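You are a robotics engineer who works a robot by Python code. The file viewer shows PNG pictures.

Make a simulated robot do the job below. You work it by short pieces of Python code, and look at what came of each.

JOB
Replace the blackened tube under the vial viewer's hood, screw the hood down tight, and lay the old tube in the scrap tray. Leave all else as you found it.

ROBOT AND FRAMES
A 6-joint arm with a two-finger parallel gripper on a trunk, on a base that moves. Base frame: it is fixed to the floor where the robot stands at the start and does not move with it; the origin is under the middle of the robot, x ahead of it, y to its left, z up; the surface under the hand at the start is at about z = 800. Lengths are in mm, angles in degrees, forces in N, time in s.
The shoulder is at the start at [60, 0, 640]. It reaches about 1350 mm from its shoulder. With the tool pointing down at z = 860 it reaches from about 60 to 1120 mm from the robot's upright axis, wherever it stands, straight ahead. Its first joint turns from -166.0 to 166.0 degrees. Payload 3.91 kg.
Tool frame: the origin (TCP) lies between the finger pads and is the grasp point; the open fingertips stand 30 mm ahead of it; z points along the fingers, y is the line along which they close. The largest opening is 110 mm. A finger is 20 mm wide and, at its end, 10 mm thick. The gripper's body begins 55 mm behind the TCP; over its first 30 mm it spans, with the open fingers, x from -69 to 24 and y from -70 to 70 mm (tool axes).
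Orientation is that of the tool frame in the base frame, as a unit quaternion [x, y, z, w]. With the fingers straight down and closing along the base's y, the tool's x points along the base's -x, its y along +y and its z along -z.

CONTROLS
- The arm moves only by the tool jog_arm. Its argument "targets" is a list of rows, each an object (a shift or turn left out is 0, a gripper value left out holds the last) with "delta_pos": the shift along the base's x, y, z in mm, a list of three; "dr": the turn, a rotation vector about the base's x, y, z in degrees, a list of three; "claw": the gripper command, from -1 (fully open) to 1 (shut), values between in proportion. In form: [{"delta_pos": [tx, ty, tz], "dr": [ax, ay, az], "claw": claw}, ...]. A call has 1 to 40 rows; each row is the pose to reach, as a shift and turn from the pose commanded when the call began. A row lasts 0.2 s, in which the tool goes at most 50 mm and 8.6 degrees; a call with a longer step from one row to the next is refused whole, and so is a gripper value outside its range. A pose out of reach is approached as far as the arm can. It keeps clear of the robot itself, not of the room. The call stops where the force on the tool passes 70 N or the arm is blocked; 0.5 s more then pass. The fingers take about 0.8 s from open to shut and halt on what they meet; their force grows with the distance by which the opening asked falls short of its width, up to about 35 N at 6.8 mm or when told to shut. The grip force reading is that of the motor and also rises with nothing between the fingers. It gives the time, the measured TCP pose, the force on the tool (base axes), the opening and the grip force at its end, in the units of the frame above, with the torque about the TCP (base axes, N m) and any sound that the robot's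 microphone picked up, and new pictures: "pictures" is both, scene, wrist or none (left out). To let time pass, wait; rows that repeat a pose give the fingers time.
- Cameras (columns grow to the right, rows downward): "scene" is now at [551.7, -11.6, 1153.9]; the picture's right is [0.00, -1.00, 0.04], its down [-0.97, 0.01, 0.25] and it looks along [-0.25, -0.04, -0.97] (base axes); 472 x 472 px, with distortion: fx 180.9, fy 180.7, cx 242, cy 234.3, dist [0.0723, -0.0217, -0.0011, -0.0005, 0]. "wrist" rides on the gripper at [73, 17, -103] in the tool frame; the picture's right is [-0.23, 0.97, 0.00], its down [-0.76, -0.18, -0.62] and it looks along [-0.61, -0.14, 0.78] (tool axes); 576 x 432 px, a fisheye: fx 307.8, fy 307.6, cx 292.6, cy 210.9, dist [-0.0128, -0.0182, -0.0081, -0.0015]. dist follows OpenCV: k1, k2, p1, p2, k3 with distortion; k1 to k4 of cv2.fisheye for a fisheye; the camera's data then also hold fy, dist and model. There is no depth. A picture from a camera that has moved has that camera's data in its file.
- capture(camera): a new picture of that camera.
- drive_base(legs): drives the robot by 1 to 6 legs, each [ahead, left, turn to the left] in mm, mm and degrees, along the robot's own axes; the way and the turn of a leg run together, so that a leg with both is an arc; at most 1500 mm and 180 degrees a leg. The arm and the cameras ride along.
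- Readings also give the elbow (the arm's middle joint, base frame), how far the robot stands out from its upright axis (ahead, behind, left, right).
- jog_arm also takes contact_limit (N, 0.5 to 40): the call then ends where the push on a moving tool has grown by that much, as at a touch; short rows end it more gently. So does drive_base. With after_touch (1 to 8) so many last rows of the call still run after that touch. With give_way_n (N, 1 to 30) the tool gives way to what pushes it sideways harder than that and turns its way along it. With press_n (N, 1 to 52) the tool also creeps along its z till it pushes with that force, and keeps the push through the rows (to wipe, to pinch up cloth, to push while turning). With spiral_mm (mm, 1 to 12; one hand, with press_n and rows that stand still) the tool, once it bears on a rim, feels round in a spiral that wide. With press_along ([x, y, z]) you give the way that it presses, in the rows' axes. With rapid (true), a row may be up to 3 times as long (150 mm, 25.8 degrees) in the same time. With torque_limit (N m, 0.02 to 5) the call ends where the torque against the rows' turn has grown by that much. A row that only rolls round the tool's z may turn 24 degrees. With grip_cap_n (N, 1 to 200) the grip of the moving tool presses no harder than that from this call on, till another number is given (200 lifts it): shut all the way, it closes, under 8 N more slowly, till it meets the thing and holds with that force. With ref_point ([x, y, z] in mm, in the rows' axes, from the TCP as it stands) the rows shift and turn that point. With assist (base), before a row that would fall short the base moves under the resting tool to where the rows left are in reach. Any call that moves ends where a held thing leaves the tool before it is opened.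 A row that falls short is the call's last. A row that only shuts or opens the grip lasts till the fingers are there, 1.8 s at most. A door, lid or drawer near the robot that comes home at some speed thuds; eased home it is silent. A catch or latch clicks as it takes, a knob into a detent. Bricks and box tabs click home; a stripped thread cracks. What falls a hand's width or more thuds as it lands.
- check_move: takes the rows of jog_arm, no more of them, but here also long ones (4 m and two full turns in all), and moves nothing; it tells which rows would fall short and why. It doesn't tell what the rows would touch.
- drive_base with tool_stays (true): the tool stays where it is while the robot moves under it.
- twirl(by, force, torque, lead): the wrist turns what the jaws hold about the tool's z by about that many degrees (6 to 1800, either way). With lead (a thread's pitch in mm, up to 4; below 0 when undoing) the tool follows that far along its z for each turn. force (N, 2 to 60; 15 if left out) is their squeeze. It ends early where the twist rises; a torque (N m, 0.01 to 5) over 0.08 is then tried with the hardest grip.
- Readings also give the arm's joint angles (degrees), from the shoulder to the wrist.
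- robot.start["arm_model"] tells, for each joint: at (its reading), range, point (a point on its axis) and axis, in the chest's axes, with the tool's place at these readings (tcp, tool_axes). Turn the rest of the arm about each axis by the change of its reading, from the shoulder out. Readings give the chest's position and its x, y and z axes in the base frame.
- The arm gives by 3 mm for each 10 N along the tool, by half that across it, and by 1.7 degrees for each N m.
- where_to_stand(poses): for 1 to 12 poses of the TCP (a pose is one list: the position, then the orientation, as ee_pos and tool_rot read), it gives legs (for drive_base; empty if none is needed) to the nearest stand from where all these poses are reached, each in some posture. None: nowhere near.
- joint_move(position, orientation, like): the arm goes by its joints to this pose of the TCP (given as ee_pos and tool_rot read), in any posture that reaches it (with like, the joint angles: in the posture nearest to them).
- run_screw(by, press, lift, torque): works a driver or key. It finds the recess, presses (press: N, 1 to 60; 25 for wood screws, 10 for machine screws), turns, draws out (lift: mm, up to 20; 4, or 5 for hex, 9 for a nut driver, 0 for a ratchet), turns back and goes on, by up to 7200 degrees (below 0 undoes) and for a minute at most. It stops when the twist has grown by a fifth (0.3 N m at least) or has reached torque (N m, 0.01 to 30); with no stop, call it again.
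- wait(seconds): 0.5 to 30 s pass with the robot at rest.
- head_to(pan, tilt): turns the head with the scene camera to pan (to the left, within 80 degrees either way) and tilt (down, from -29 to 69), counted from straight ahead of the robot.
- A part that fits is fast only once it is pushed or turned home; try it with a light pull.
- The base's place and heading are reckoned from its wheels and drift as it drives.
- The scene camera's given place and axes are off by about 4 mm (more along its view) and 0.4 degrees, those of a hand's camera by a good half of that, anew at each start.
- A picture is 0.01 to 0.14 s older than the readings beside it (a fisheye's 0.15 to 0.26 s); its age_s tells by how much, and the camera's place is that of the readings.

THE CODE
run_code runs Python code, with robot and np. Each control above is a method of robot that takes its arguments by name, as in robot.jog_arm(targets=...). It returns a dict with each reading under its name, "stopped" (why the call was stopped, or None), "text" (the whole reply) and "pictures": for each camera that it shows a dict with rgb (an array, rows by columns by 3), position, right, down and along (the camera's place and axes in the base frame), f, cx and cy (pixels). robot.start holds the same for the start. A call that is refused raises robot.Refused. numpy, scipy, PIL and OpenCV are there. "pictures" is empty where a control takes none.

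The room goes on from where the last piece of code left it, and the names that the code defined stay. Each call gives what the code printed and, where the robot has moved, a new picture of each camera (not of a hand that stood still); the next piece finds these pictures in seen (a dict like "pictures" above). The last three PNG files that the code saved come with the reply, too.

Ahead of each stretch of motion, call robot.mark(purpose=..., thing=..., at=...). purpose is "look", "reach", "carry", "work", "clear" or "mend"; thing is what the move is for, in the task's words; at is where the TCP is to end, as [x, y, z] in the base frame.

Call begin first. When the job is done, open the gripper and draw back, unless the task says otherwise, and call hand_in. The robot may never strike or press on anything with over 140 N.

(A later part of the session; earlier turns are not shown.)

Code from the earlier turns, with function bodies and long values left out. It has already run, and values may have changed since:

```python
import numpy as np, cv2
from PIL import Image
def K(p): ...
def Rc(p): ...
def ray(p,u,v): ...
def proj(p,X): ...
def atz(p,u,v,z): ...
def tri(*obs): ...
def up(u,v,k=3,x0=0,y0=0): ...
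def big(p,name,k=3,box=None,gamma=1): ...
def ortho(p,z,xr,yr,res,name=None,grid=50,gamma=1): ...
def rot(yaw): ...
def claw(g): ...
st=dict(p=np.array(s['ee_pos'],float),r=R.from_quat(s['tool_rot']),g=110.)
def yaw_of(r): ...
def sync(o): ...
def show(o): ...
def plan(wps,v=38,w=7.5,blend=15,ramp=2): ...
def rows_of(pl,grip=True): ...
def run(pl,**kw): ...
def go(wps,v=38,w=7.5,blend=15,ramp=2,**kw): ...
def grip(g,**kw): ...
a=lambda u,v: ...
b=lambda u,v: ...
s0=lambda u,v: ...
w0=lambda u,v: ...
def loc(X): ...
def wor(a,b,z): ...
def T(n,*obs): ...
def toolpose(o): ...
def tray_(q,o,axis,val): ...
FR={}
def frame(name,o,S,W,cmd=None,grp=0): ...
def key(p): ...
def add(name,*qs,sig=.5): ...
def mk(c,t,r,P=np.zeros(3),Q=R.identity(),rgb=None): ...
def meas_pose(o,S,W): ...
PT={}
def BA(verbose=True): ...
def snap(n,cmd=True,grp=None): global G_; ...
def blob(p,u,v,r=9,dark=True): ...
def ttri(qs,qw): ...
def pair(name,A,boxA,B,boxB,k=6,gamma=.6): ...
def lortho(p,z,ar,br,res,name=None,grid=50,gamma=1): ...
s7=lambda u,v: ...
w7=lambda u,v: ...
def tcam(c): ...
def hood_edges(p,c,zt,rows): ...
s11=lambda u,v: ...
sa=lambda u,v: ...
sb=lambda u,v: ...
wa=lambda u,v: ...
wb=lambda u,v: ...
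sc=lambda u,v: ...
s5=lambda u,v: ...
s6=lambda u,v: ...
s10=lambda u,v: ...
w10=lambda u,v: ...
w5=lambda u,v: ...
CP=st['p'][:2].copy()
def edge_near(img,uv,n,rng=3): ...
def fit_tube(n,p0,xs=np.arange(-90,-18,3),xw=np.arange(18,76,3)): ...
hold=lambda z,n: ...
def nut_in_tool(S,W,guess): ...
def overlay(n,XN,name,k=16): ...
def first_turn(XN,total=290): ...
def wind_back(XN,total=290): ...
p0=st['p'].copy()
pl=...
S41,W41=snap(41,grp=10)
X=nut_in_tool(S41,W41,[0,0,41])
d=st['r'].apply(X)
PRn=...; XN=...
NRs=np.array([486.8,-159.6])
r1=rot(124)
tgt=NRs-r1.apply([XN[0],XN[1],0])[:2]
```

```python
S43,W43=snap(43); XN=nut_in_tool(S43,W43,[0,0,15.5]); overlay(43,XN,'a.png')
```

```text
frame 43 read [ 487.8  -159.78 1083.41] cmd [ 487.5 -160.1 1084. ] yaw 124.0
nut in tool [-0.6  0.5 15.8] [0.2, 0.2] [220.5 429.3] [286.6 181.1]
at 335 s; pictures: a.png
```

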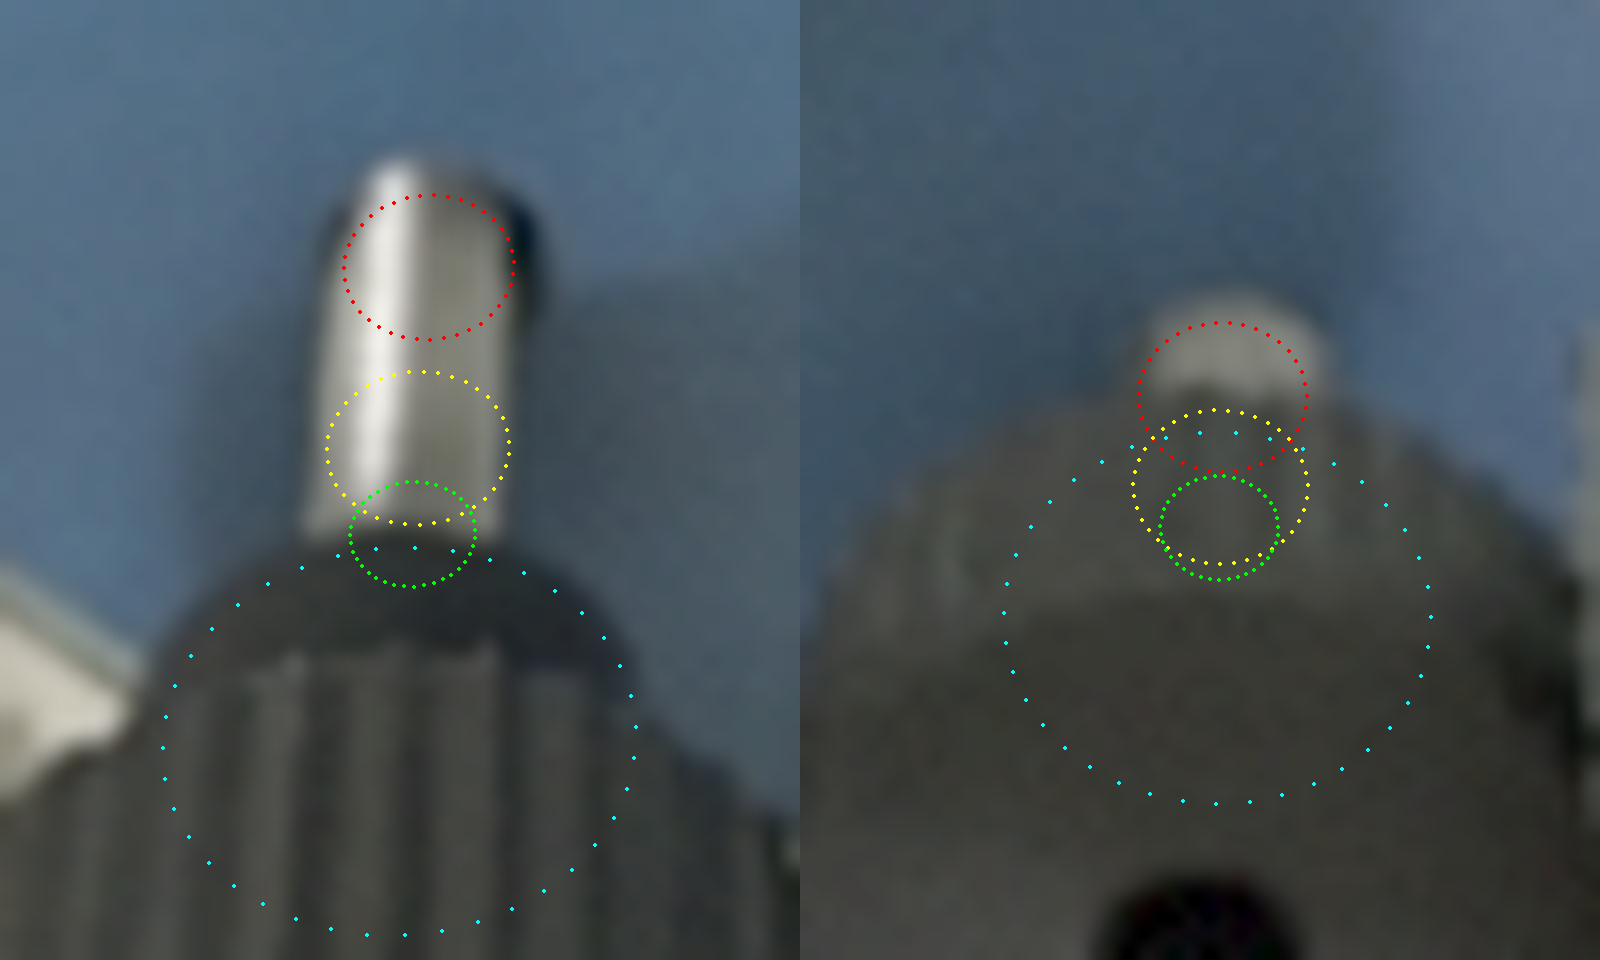

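```python
tgt=st['p'][:2]+st['r'].apply([.3,.3,0])[:2]
o=go([([*tgt,1080],None,None),([*tgt,1067],None,None)],v=2,ramp=1,blend=0,contact_limit=3.5)
if o['stopped'] and o['ee_pos'][2]<1073:
    st['r']=r1
    robot.mark(purpose='work',thing="screw the right thumb nut down",at=[*NRs,1066])
    o=first_turn(XN-[0,.3,0])
```

```text
{'stopped': "stopped in row 7: the force on the tool changed by as much as was asked; the commanded pose now lies on the row's line, as far along as the tool got", 'time': 336.6, 'ee_pos': [486.5, -160.8, 1077.0], 'wrist_force': [2.6, 0.0, -0.6], 'wrist_torque': [0.0, -0.1, -0.01], 'finger_gap': 27.2, 'grasp_force': 20.9, 'joint angles': [20.6, -13.4, 0.0, 102.3, -0.1, 91.0, -144.6]} yaw 124.1 z [-0.004, -0.003, -1.0]
   > joints allow a turn about the tool's z of: [310.0, -20.0]
   > stopped in row 7: the force on the tool changed by as much as was asked; the commanded pose now lies on the row's line, as far along as the tool got
at 337 s; pictures: scene, wrist
```

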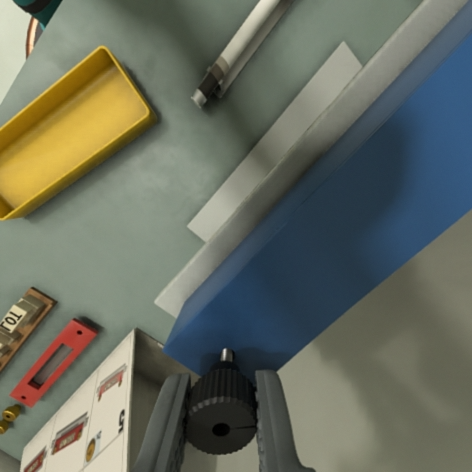

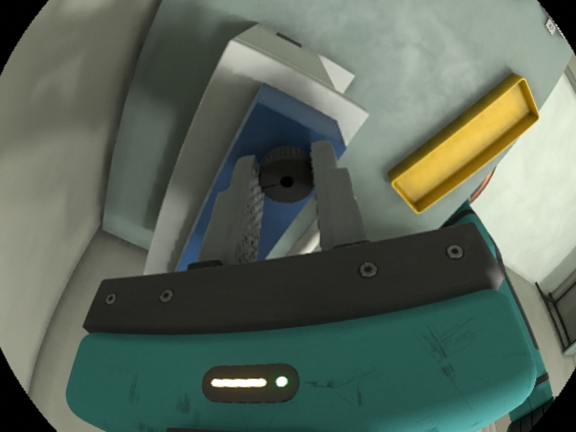

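```python
S44,W44=snap(44,cmd=False); XN=nut_in_tool(S44,W44,[0,0,15.5]); overlay(44,XN,'a.png')
```

```text
frame 44 read [ 486.65 -160.68 1076.41] cmd [ 486.5 -160.8 1077. ] yaw 124.0
nut in tool [-0.6  0.5 15.8] [0.2, 0.2] [220.5 429.3] [286.6 181. ]
at 337 s; pictures: a.png
```

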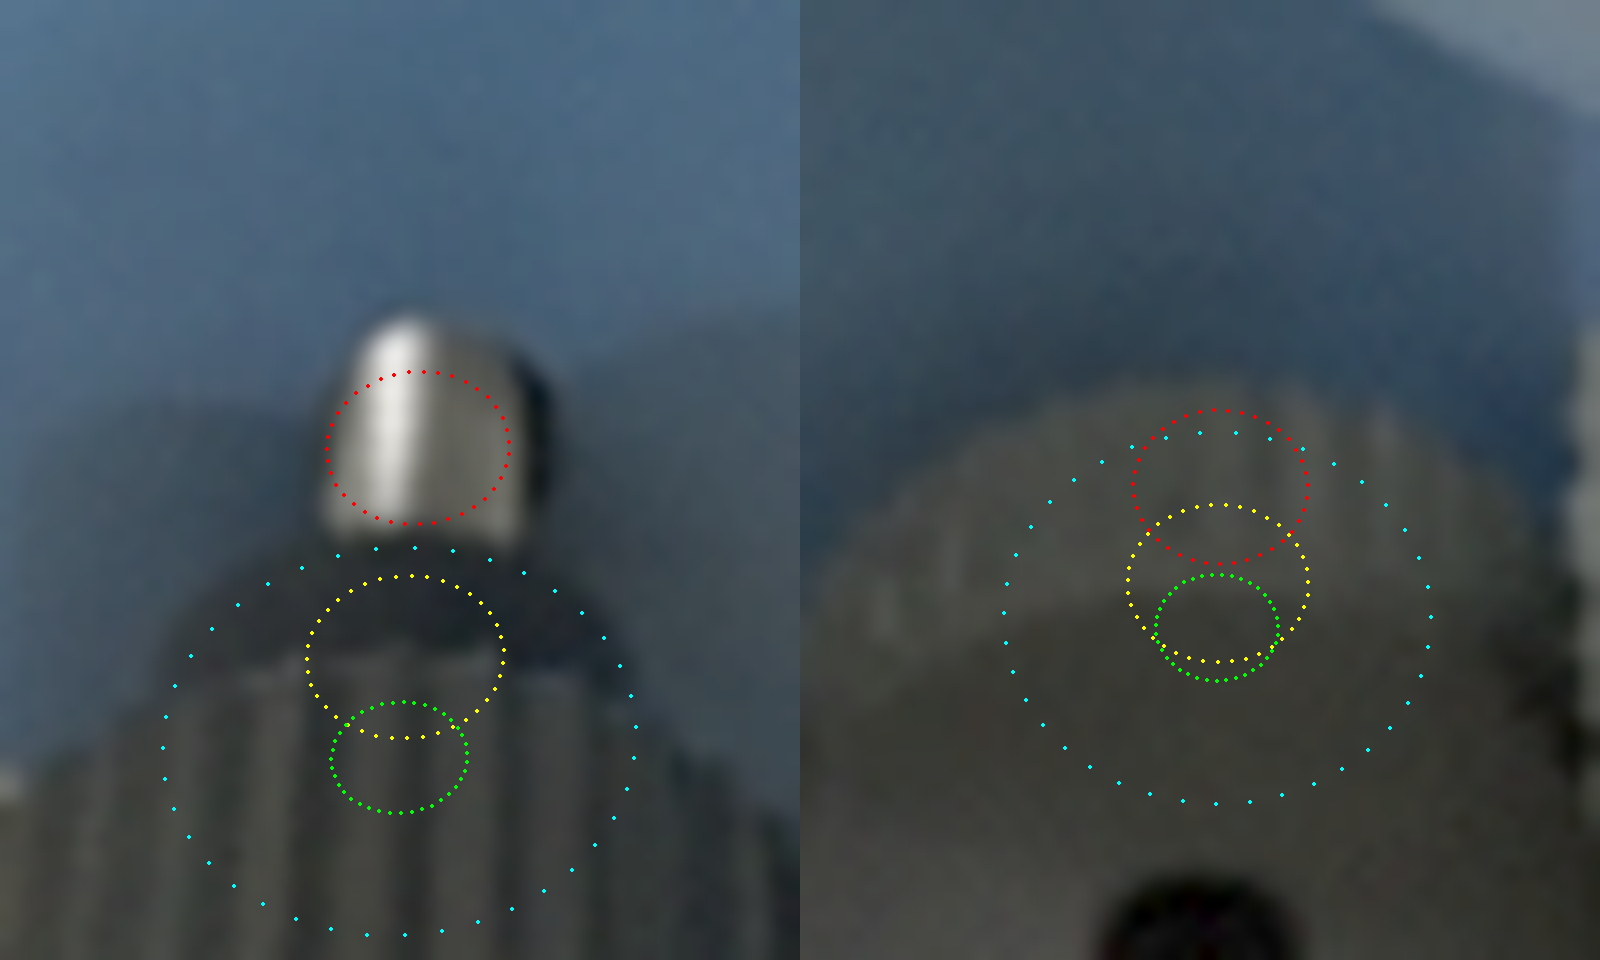

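```python
st['r']=r1; tgt=st['p'][:2]+[.9,.4]; z=st['p'][2]
o=run([(np.array([*tgt,zz]),r1,st['g']) for zz in (z,z-.7,z-2,z-3.5,z-5,z-6.5,z-8,z-9.5)],contact_limit=4)
if o['stopped'] and o['ee_pos'][2]<1073:
    st['r']=r1
    robot.mark(purpose='work',thing="screw the right thumb nut down",at=[*NRs,1066])
    o=first_turn(XN-[0,.3,0])
```

```text
{'stopped': "stopped in row 8: the force on the tool changed by as much as was asked; the commanded pose now lies on the row's line, as far along as the tool got", 'time': 338.7, 'ee_pos': [488.4, -160.5, 1071.2], 'wrist_force': [-1.5, -1.8, 0.3], 'wrist_torque': [-0.01, 0.01, 0.01], 'finger_gap': 27.2, 'grasp_force': 20.7, 'joint angles': [20.5, -13.3, 0.0, 102.9, -0.2, 90.5, -144.5]} yaw 124.0 z [-0.008, -0.002, -1.0]
   > joints allow a turn about the tool's z of: [310.0, -20.0]
   > stopped in row 8: the force on the tool changed by as much as was asked; the commanded pose now lies on the row's line, as far along as the tool got
{'stopped': None, 'time': 343.1, 'ee_pos': [487.9, -160.0, 1070.7], 'wrist_force': [-2.3, -2.7, 2.5], 'wrist_torque': [0.03, 0.07, 0.04], 'finger_gap': 27.2, 'grasp_force': 20.9, 'joint angles': [20.4, -13.3, 0.0, 103.0, -0.1, 90.3, 145.4]} yaw -165.9 z [0.0, -0.002, -1.0]
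   > joints allow a turn about the tool's z of: [20.0, -310.0]
at 343 s; pictures: scene, wrist
```

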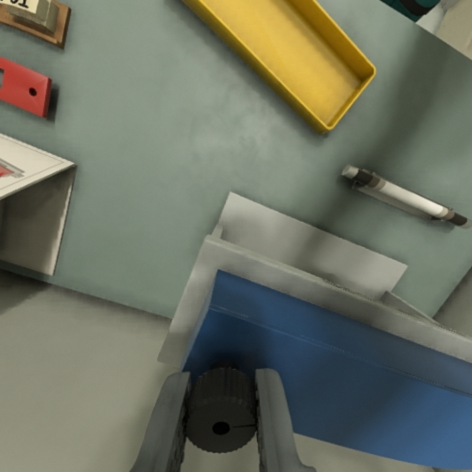

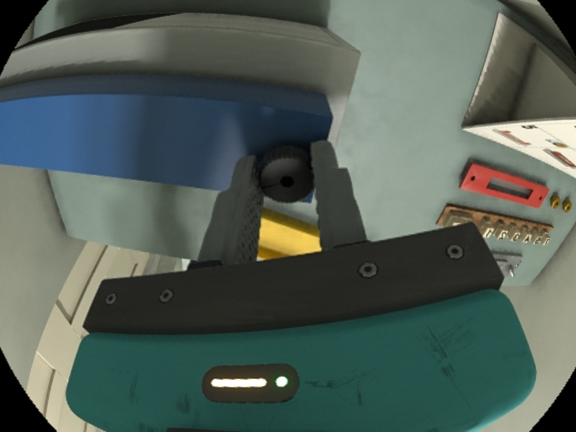

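```python
S45,W45=snap(45,cmd=False); XN=nut_in_tool(S45,W45,[0,0,15.5])
o=wind_back(XN)
X=nut_in_tool(o['pictures']['scene'],o['pictures']['wrist'],[0,0,15.5])
if np.hypot(*X[:2])<1.3 and 14<X[2]<17.5:
    o=robot.twirl(by=1500,force=15,torque=.6,lead=1); st['o']=o; show(o)
```

```text
frame 45 read [ 488.27 -160.   1070.05] cmd [ 488.4 -160.5 1071.2] yaw -165.9
nut in tool [-0.9  0.5 16.1] [0.2, 0.2] [220.6 427.8] [286.8 181.2]
shift [-1.17 -0.82  0.  ]
{'stopped': None, 'time': 344.5, 'ee_pos': [487.7, -159.5, 1070.6], 'wrist_force': [1.3, 0.0, 0.1], 'wrist_torque': [-0.02, 0.01, 0.02], 'finger_gap': 38.0, 'grasp_force': 0.1, 'joint angles': [20.5, -13.4, 0.0, 103.0, -0.1, 90.3, 145.4]} yaw -165.9 z [0.0, -0.002, -1.0]
   > mean force: [-0.07, -0.63, -0.08]
   > joints allow a turn about the tool's z of: [20.0, -310.0]
{'stopped': None, 'time': 348.3, 'ee_pos': [486.4, -161.2, 1069.5], 'wrist_force': [0.0, 0.8, 0.6], 'wrist_torque': [-0.01, 0.0, 0.0], 'finger_gap': 38.0, 'grasp_force': 0.0, 'joint angles': [20.7, -13.5, 0.0, 103.3, 0.2, 90.0, -144.8]} yaw 124.1 z [0.004, 0.003, -1.0]
   > joints allow a turn about the tool's z of: [310.0, -20.0]
nut in tool [ 0.8  0.4 15.1] [0.2, 0.2] [220.9 434.8] [285.7 179.6]
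{'stopped': 'the twist at the wrist rose to the torque asked for', 'time': 403.8, 'ee_pos': [487.4, -160.5, 1066.5], 'wrist_force': [-0.1, -0.3, 0.5], 'wrist_torque': [0.01, 0.01, -0.01], 'finger_gap': 41.2, 'grasp_force': 0.1, 'joint angles': [20.7, -13.3, 0.0, 103.4, 0.1, 90.4, -11.2]} yaw -9.5 z [-0.008, 0.003, -1.0]
   > mean force: [-0.25, 0.41, 0.14]
   > fingers rolled: 1214.0
   > strokes: 9
   > stopped: the twist at the wrist rose to the torque asked for
at 404 s; pictures: scene, wrist
```

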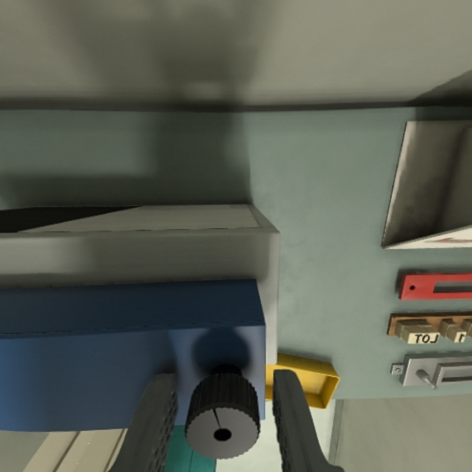

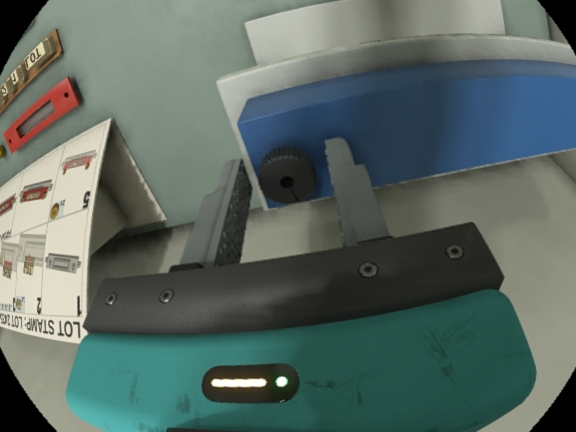

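```python
S46,W46=snap(46,cmd=False); X=nut_in_tool(S46,W46,[0,0,15])
pair('a.png',S46,(160,270,300,472),W46,(210,60,350,240))
def mark_ang(n,uv,Xn):
    m=atz(tcam('S'),*uv,Xn[2])-Xn; w=FR[n]['pose'][1].apply(m); return np.degrees(np.arctan2(w[1],w[0]))
print('left',mark_ang(37,(254,432.3),np.array([.8,.5,15.6])),mark_ang(40,up(283,786,6,150,330),np.array([.7,.3,13])))
print('right',mark_ang(43,(252,426),np.array([-.6,.5,15.8])),mark_ang(46,(213.5,409),X))
im=Image.new('RGB',(1200,1300))
im.paste(lortho(FR[43]['w'],831,(-370,-180),(-360,0),.3,None,20,.8),(0,0)); im.paste(lortho(FR[28]['s'],831,(-370,-180),(-360,0),.3,None,20,.8),(0,650)); im.save('b.png')
```

```text
frame 46 read [ 486.68 -160.47 1065.7 ] cmd [ 488.4 -160.5 1071.2] yaw -9.5
nut in tool [-0.3  0.2 14.7] [0.1, 0.1] [222.  434.2] [286.5 181.8]
left 65.95030081246061 31.523544839496008
right 38.74940730323128 2.948505007907051
at 404 s; pictures: a.png, b.png
```

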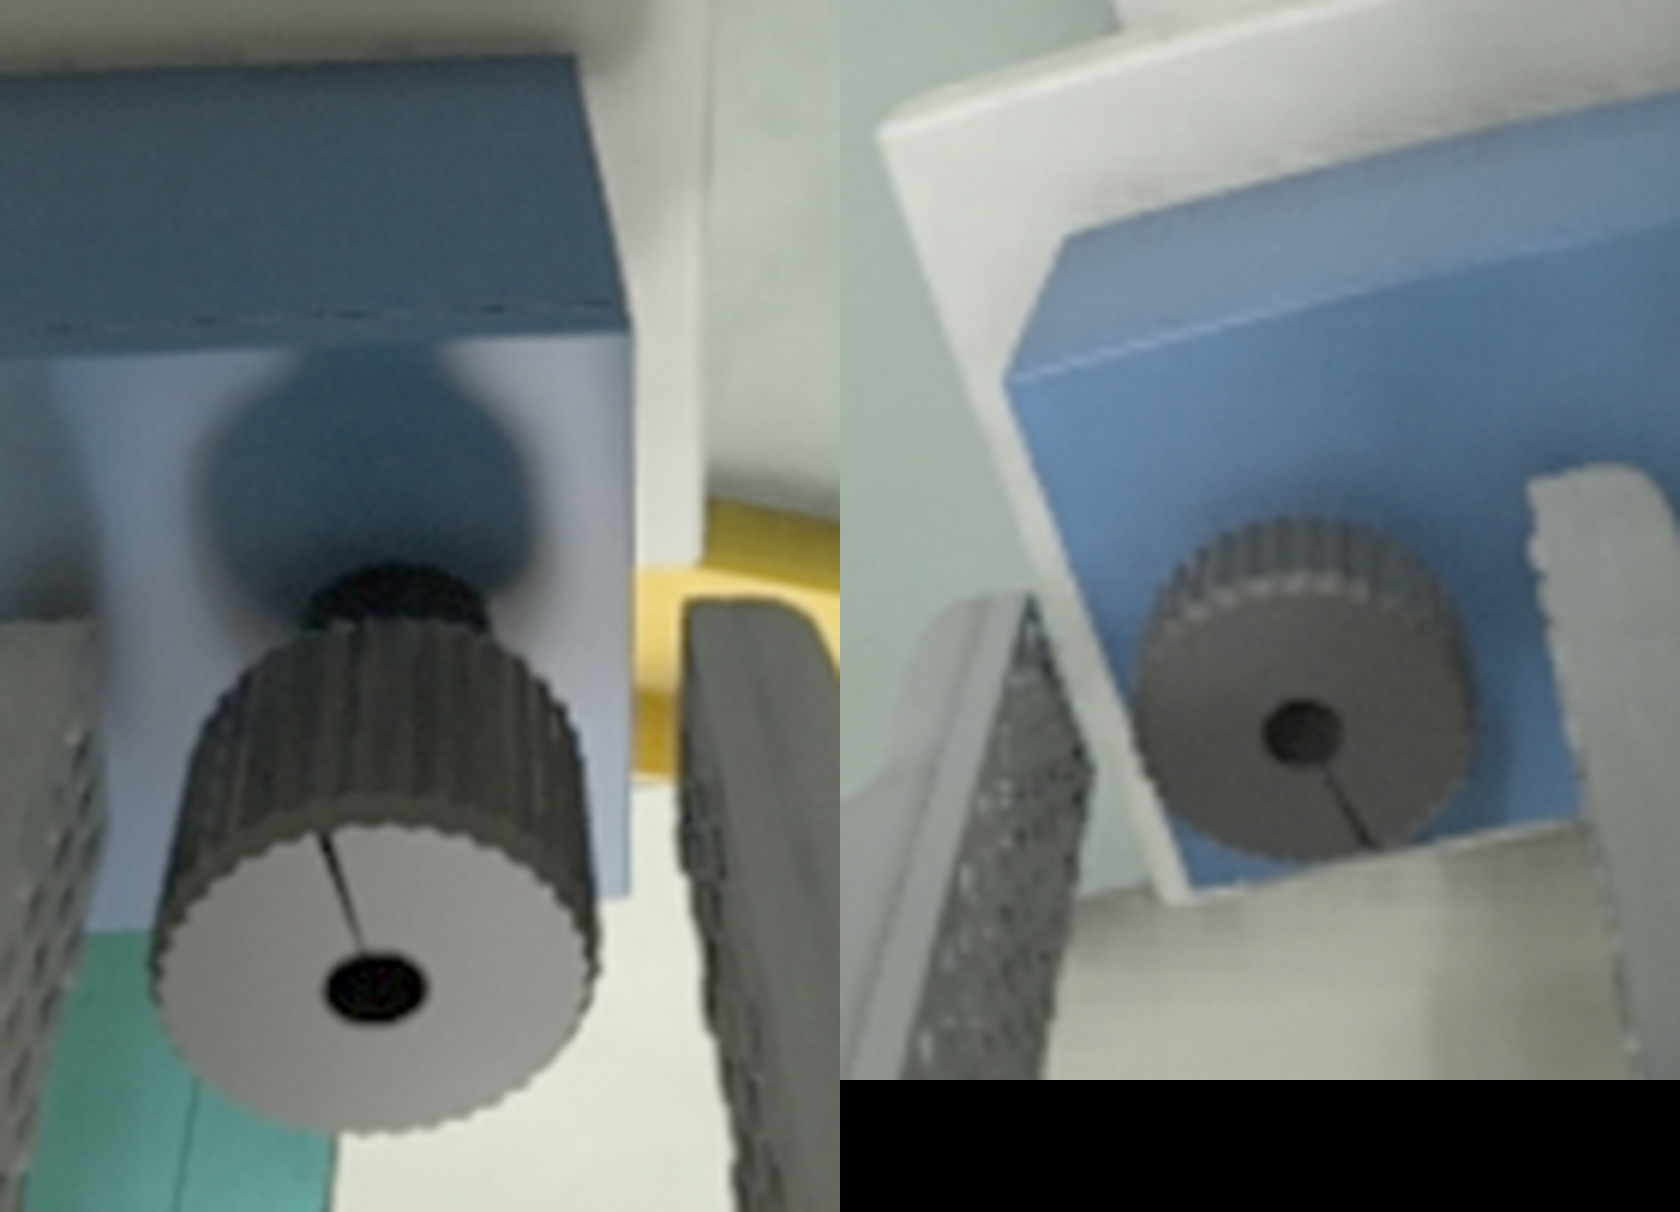

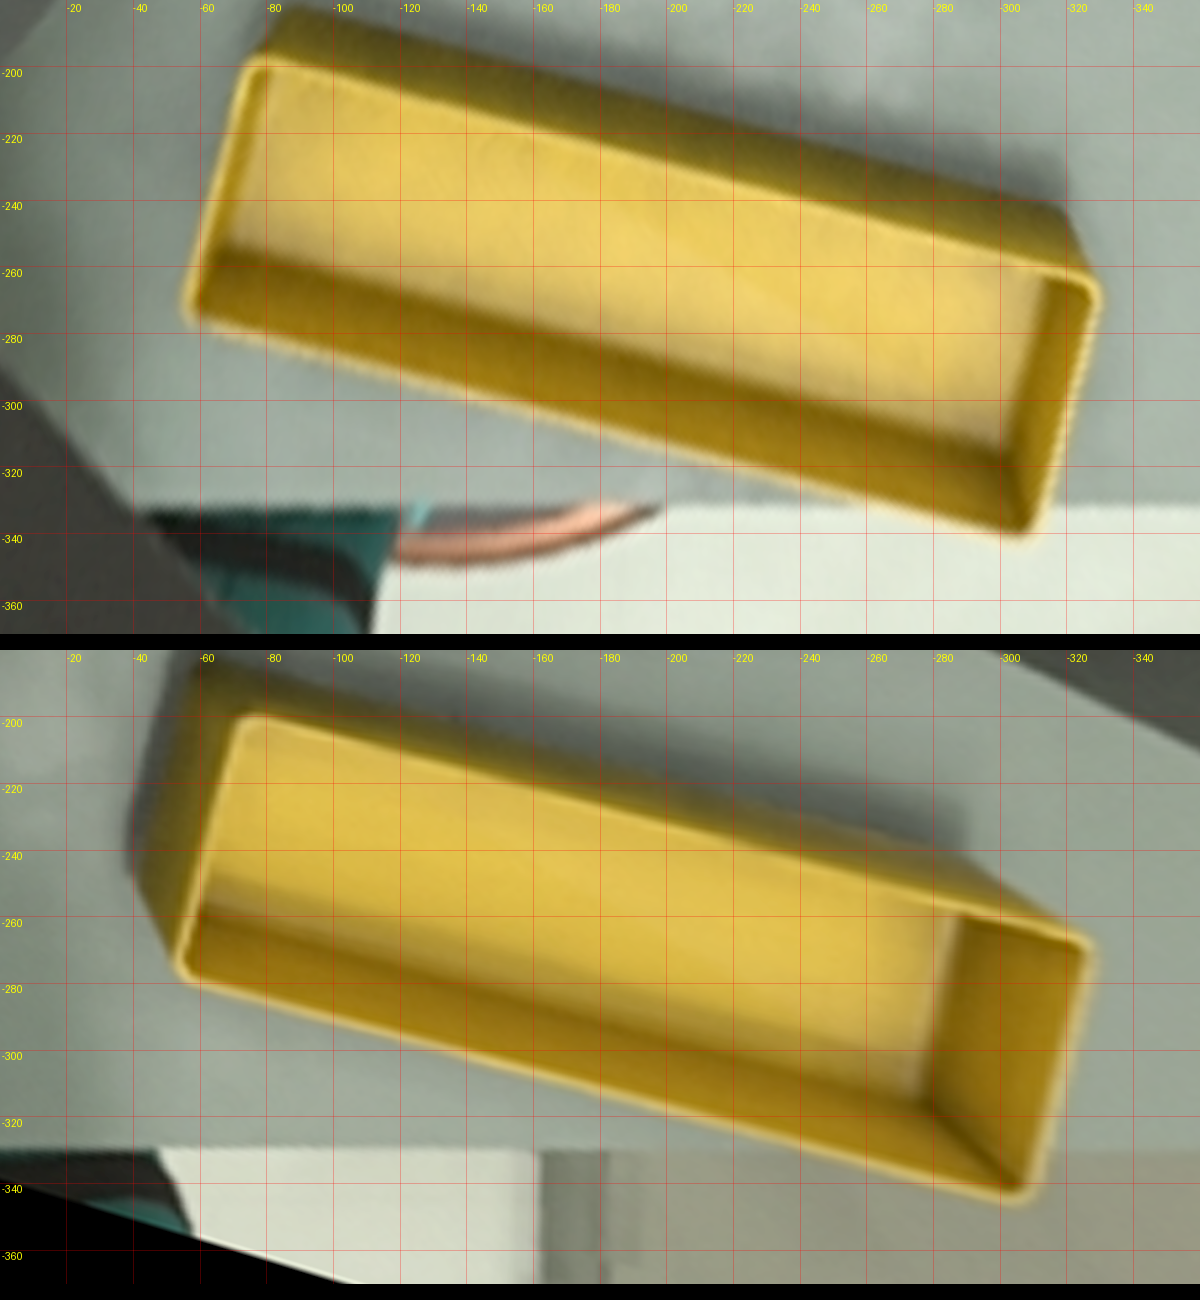

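```python
print('hood corner',ttri(up(634,332,6,160,270),up(1189-840,891,6,210,60)))
st['p']=np.array([486.9,-160.3,FR[46]['pose'][0][2]]); st['r']=rot(-9.5); st['g']=42
robot.mark(purpose='reach',thing="old tube on the rest",at=[*CP,843])
p0=st['p'].copy()
o=go([(p0+[0,0,50],None,None),(wor(-160,10,1092),rot(48),None),([*CP,945],rot(78),None),([*CP,870],rot(81.5),40)],blend=11,ramp=3)
```

```text
hood corner (array([-27.9, -18. ,  34.5]), [0.1, 0.1])
{'stopped': None, 'time': 408.0, 'ee_pos': [350.7, 86.6, 870.7], 'wrist_force': [-0.8, 0.6, 0.2], 'wrist_torque': [0.01, 0.01, -0.01], 'finger_gap': 41.2, 'grasp_force': 0.0, 'joint angles': [-17.0, -27.6, 0.0, 134.0, -0.3, 74.2, -64.0]} yaw 80.9 z [-0.009, -0.008, -1.0]
   > joints allow a turn about the tool's z of: [230.0, -100.0]
at 408 s; pictures: scene, wrist
```

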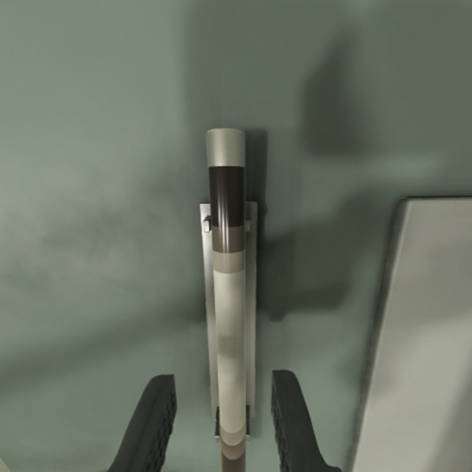

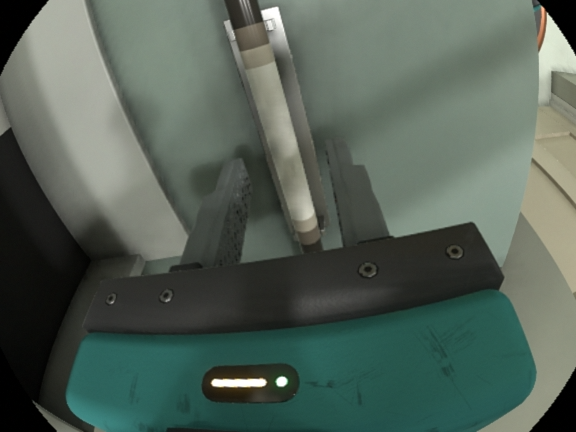

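```python
S47,W47=snap(47,grp=11); st['r']=FR[47]['pose'][1]
zt=FR[47]['pose'][0][2]-819.8
e1=atz(tcam('S'),227,167,zt); e2=atz(tcam('W'),249.5,26,zt); y0=np.interp(0,[e1[0],e2[0]],[e1[1],e2[1]]); print(e1,e2,y0)
d=st['r'].apply([0,y0,zt]); print(d); CP2=CP+d[:2]
o=go([([*CP2,842.5],rot(81.6),34)],v=12)
o=grip(0,grip_cap_n=22)
```

```text
frame 47 read [350.17  86.76 870.41] cmd [351.27  87.18 870.  ] yaw 81.0
[-95.82  -1.93  50.61] [70.76 -1.61 50.61] -1.7459937612108354
[  1.23  -0.65 -50.62]
{'stopped': None, 'time': 409.4, 'ee_pos': [351.7, 87.0, 844.8], 'wrist_force': [-0.6, 0.7, -0.4], 'wrist_torque': [-0.01, -0.02, 0.02], 'finger_gap': 34.2, 'grasp_force': 0.2, 'joint angles': [-16.6, -26.9, 0.0, 136.5, 0.0, 70.2, -65.4]} yaw 82.0 z [0.003, 0.003, -1.0]
   > joints allow a turn about the tool's z of: [230.0, -100.0]
{'stopped': None, 'time': 411.2, 'ee_pos': [351.9, 87.2, 844.6], 'wrist_force': [-0.2, 0.4, -0.2], 'wrist_torque': [-0.01, -0.01, -0.01], 'finger_gap': 14.7, 'grasp_force': 20.2, 'joint angles': [-16.7, -27.0, 0.0, 136.6, -0.1, 70.1, -65.3]} yaw 82.0 z [0.006, -0.0, -1.0]
   > mean force: [-0.1, 0.02, 0.14]
   > joints allow a turn about the tool's z of: [230.0, -100.0]
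at 411 s; pictures: scene, wrist
```

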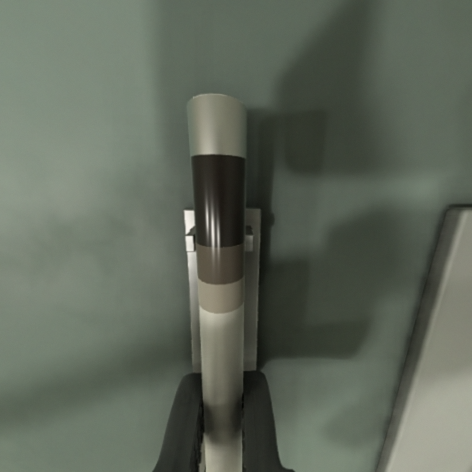

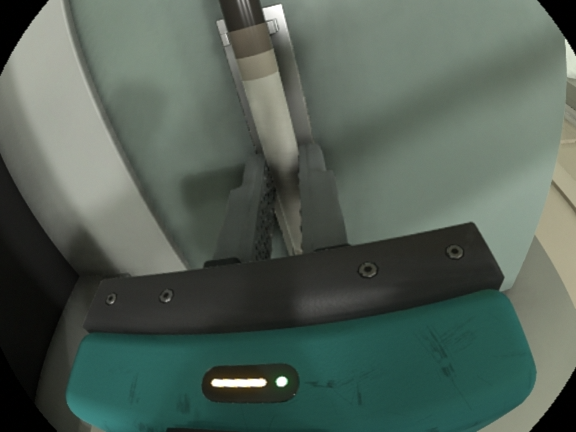

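```python
S48,W48=snap(48)
TP=wor(-270,-191,0)[:2]
pl=plan([([*CP2,900],None,None),([*TP,905],rot(66.4),None),([*TP,872],None,None)],v=34,blend=12,ramp=3)
ck=robot.check_move(targets=rows_of(pl+[(np.array([*TP,830.]),rot(66.4),0)],False))['text']; print(ck)
robot.mark(purpose='carry',thing="old tube, into the scrap tray",at=[*TP,834])
if 'every row' in ck: o=run(pl)
```

```text
frame 48 read [351.67  87.18 843.19] cmd [352.5   86.53 842.5 ] yaw 82.0
every row is in reach
{'stopped': None, 'time': 415.3, 'ee_pos': [210.0, -176.1, 873.0], 'wrist_force': [0.2, 0.1, -0.1], 'wrist_torque': [0.01, 0.0, -0.03], 'finger_gap': 14.6, 'grasp_force': 21.4, 'joint angles': [49.6, -36.4, 0.0, 138.2, 0.1, 78.3, -116.3]} yaw 66.7 z [-0.001, 0.004, -1.0]
   > joints allow a turn about the tool's z of: [280.0, -50.0]
at 415 s; pictures: scene, wrist
```

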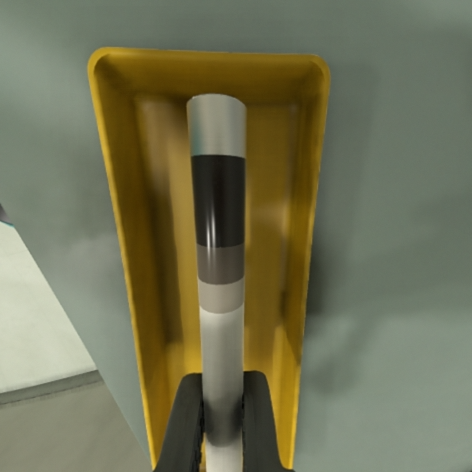

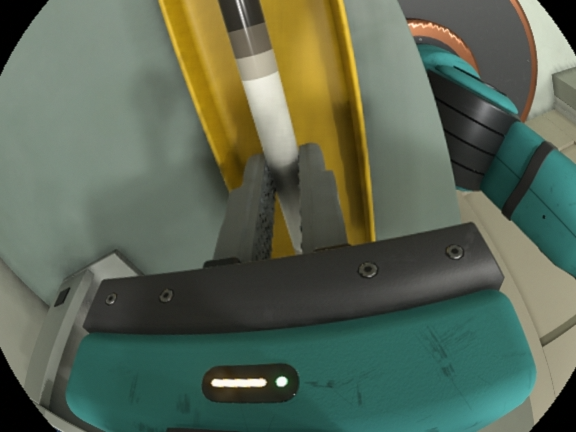

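```python
S49,W49=snap(49); zt=FR[49]['pose'][0][2]-832
e=atz(tcam('S'),210,52,zt); print(e,atz(tcam('S'),116,234,zt),atz(tcam('S'),312,234,zt))
if -140<e[0]<-120:
    o=go([([*TP,845],None,None)],v=14,ramp=1)
    if not o['stopped'] and abs(o['wrist_force'][2])<3: o=go([([*TP,828],None,None)],v=2,ramp=1,contact_limit=3)
```

```text
frame 49 read [ 210.04 -175.08  872.35] cmd [ 210.07 -174.28  872.  ] yaw 66.7
[-129.05    2.19   40.35] [-68.63  42.74  40.35] [-67.8  -37.99  40.35]
{'stopped': None, 'time': 416.3, 'ee_pos': [210.8, -174.1, 845.6], 'wrist_force': [0.8, 0.0, -0.8], 'wrist_torque': [0.03, 0.0, -0.03], 'finger_gap': 14.6, 'grasp_force': 20.3, 'joint angles': [49.6, -36.0, 0.0, 140.8, 0.3, 75.0, -116.4]} yaw 66.6 z [0.006, -0.001, -1.0]
   > joints allow a turn about the tool's z of: [280.0, -50.0]
{'stopped': "stopped in row 8: the force on the tool changed by as much as was asked; the commanded pose now lies on the row's line, as far along as the tool got", 'time': 418.4, 'ee_pos': [210.7, -175.5, 834.8], 'wrist_force': [0.7, -0.1, 0.3], 'wrist_torque': [-0.01, -0.01, 0.02], 'finger_gap': 14.6, 'grasp_force': 20.6, 'joint angles': [49.7, -35.8, 0.0, 141.9, 0.3, 73.7, -116.5]} yaw 66.7 z [0.008, -0.002, -1.0]
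   > joints allow a turn about the tool's z of: [280.0, -50.0]
   > stopped in row 8: the force on the tool changed by as much as was asked; the commanded pose now lies on the row's line, as far along as the tool got
at 418 s; pictures: scene, wrist
```

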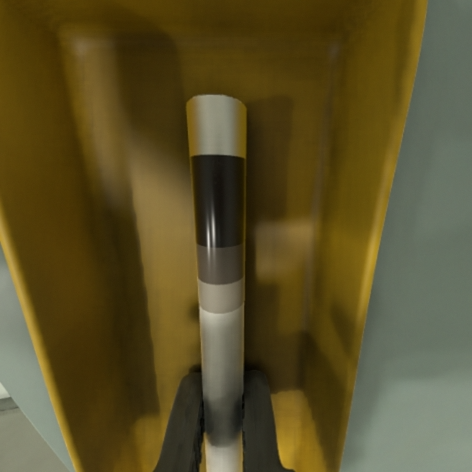

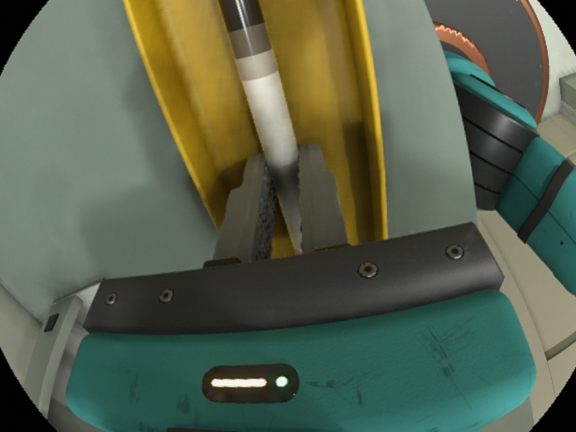

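```python
st['p'][:2]=TP; st['r']=rot(66.4)
END=wor(-190,-90,1160)
robot.mark(purpose='clear',thing="old tube in the scrap tray",at=END.tolist())
o=grip(30,grip_cap_n=200)
o=go([([*TP,885],None,None),(END,None,110)],blend=12,ramp=3)
```

```text
{'stopped': None, 'time': 418.9, 'ee_pos': [211.0, -175.0, 834.4], 'wrist_force': [0.3, -0.4, 0.3], 'wrist_torque': [0.02, 0.0, 0.02], 'finger_gap': 30.0, 'grasp_force': 0.1, 'joint angles': [49.5, -35.8, 0.0, 141.9, 0.3, 73.6, -116.3]} yaw 66.7 z [0.007, -0.003, -1.0]
   > mean force: [0.05, 0.31, 0.19]
   > joints allow a turn about the tool's z of: [280.0, -50.0]
{'stopped': None, 'time': 422.0, 'ee_pos': [304.7, -87.8, 1161.4], 'wrist_force': [-0.2, -0.3, 0.2], 'wrist_torque': [0.0, 0.02, 0.0], 'finger_gap': 107.9, 'grasp_force': 0.0, 'joint angles': [19.8, -30.1, 0.0, 104.7, 0.2, 105.1, -86.4]} yaw 66.7 z [0.006, 0.002, -1.0]
   > joints allow a turn about the tool's z of: [240.0, -70.0]
at 422 s; pictures: scene, wrist
```

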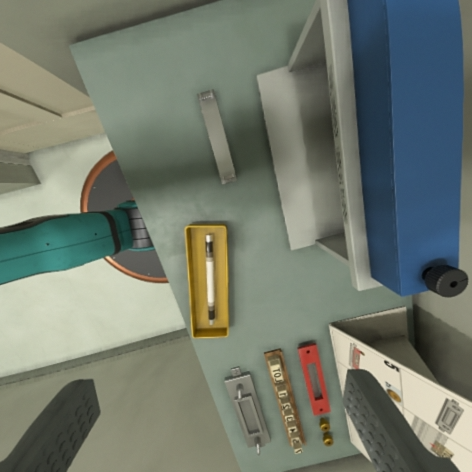

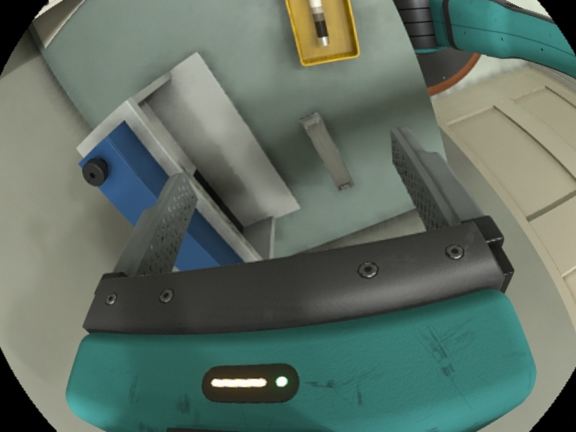

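```python
S50,W50=snap(50,cmd=False); big(S50,'a.png',3,None,.8)
for n in('nutL','nutR','bNL','bNR','trA','trB','cPlateNL','cPlateNR'): print(n,((proj(FR[50]['s'],PT[n])[0]+.5)*3).round())
```

```text
frame 50 read [ 304.24  -87.02 1160.41] cmd [ 304.28  -86.38 1160.  ] yaw 66.7
nutL [-29998. -29998.]
nutR [1362.  845.]
bNL [771. 224.]
bNR [876. 748.]
trA [561. 680.]
trB [ 686. 1003.]
cPlateNL [589. 282.]
cPlateNR [667. 549.]
at 422 s; pictures: a.png
```

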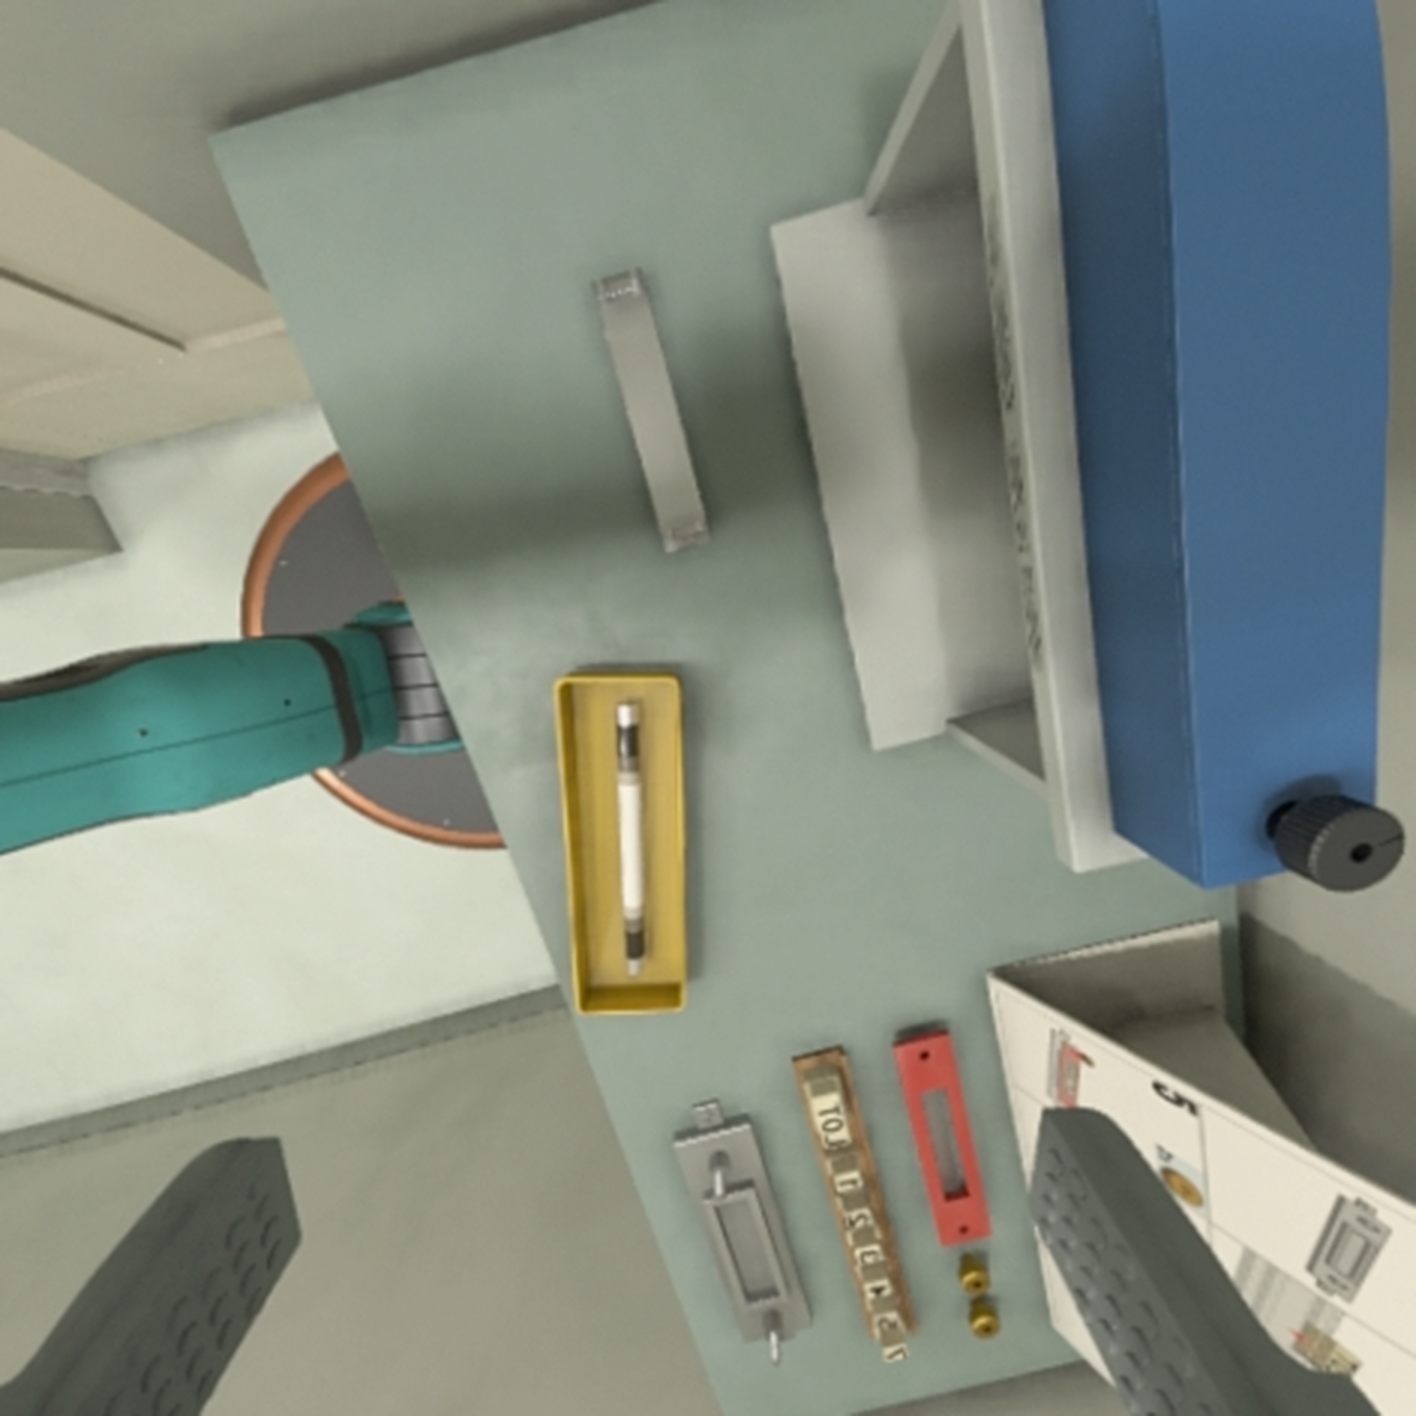

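Request:
hand_in()

```text
Handed in.
```

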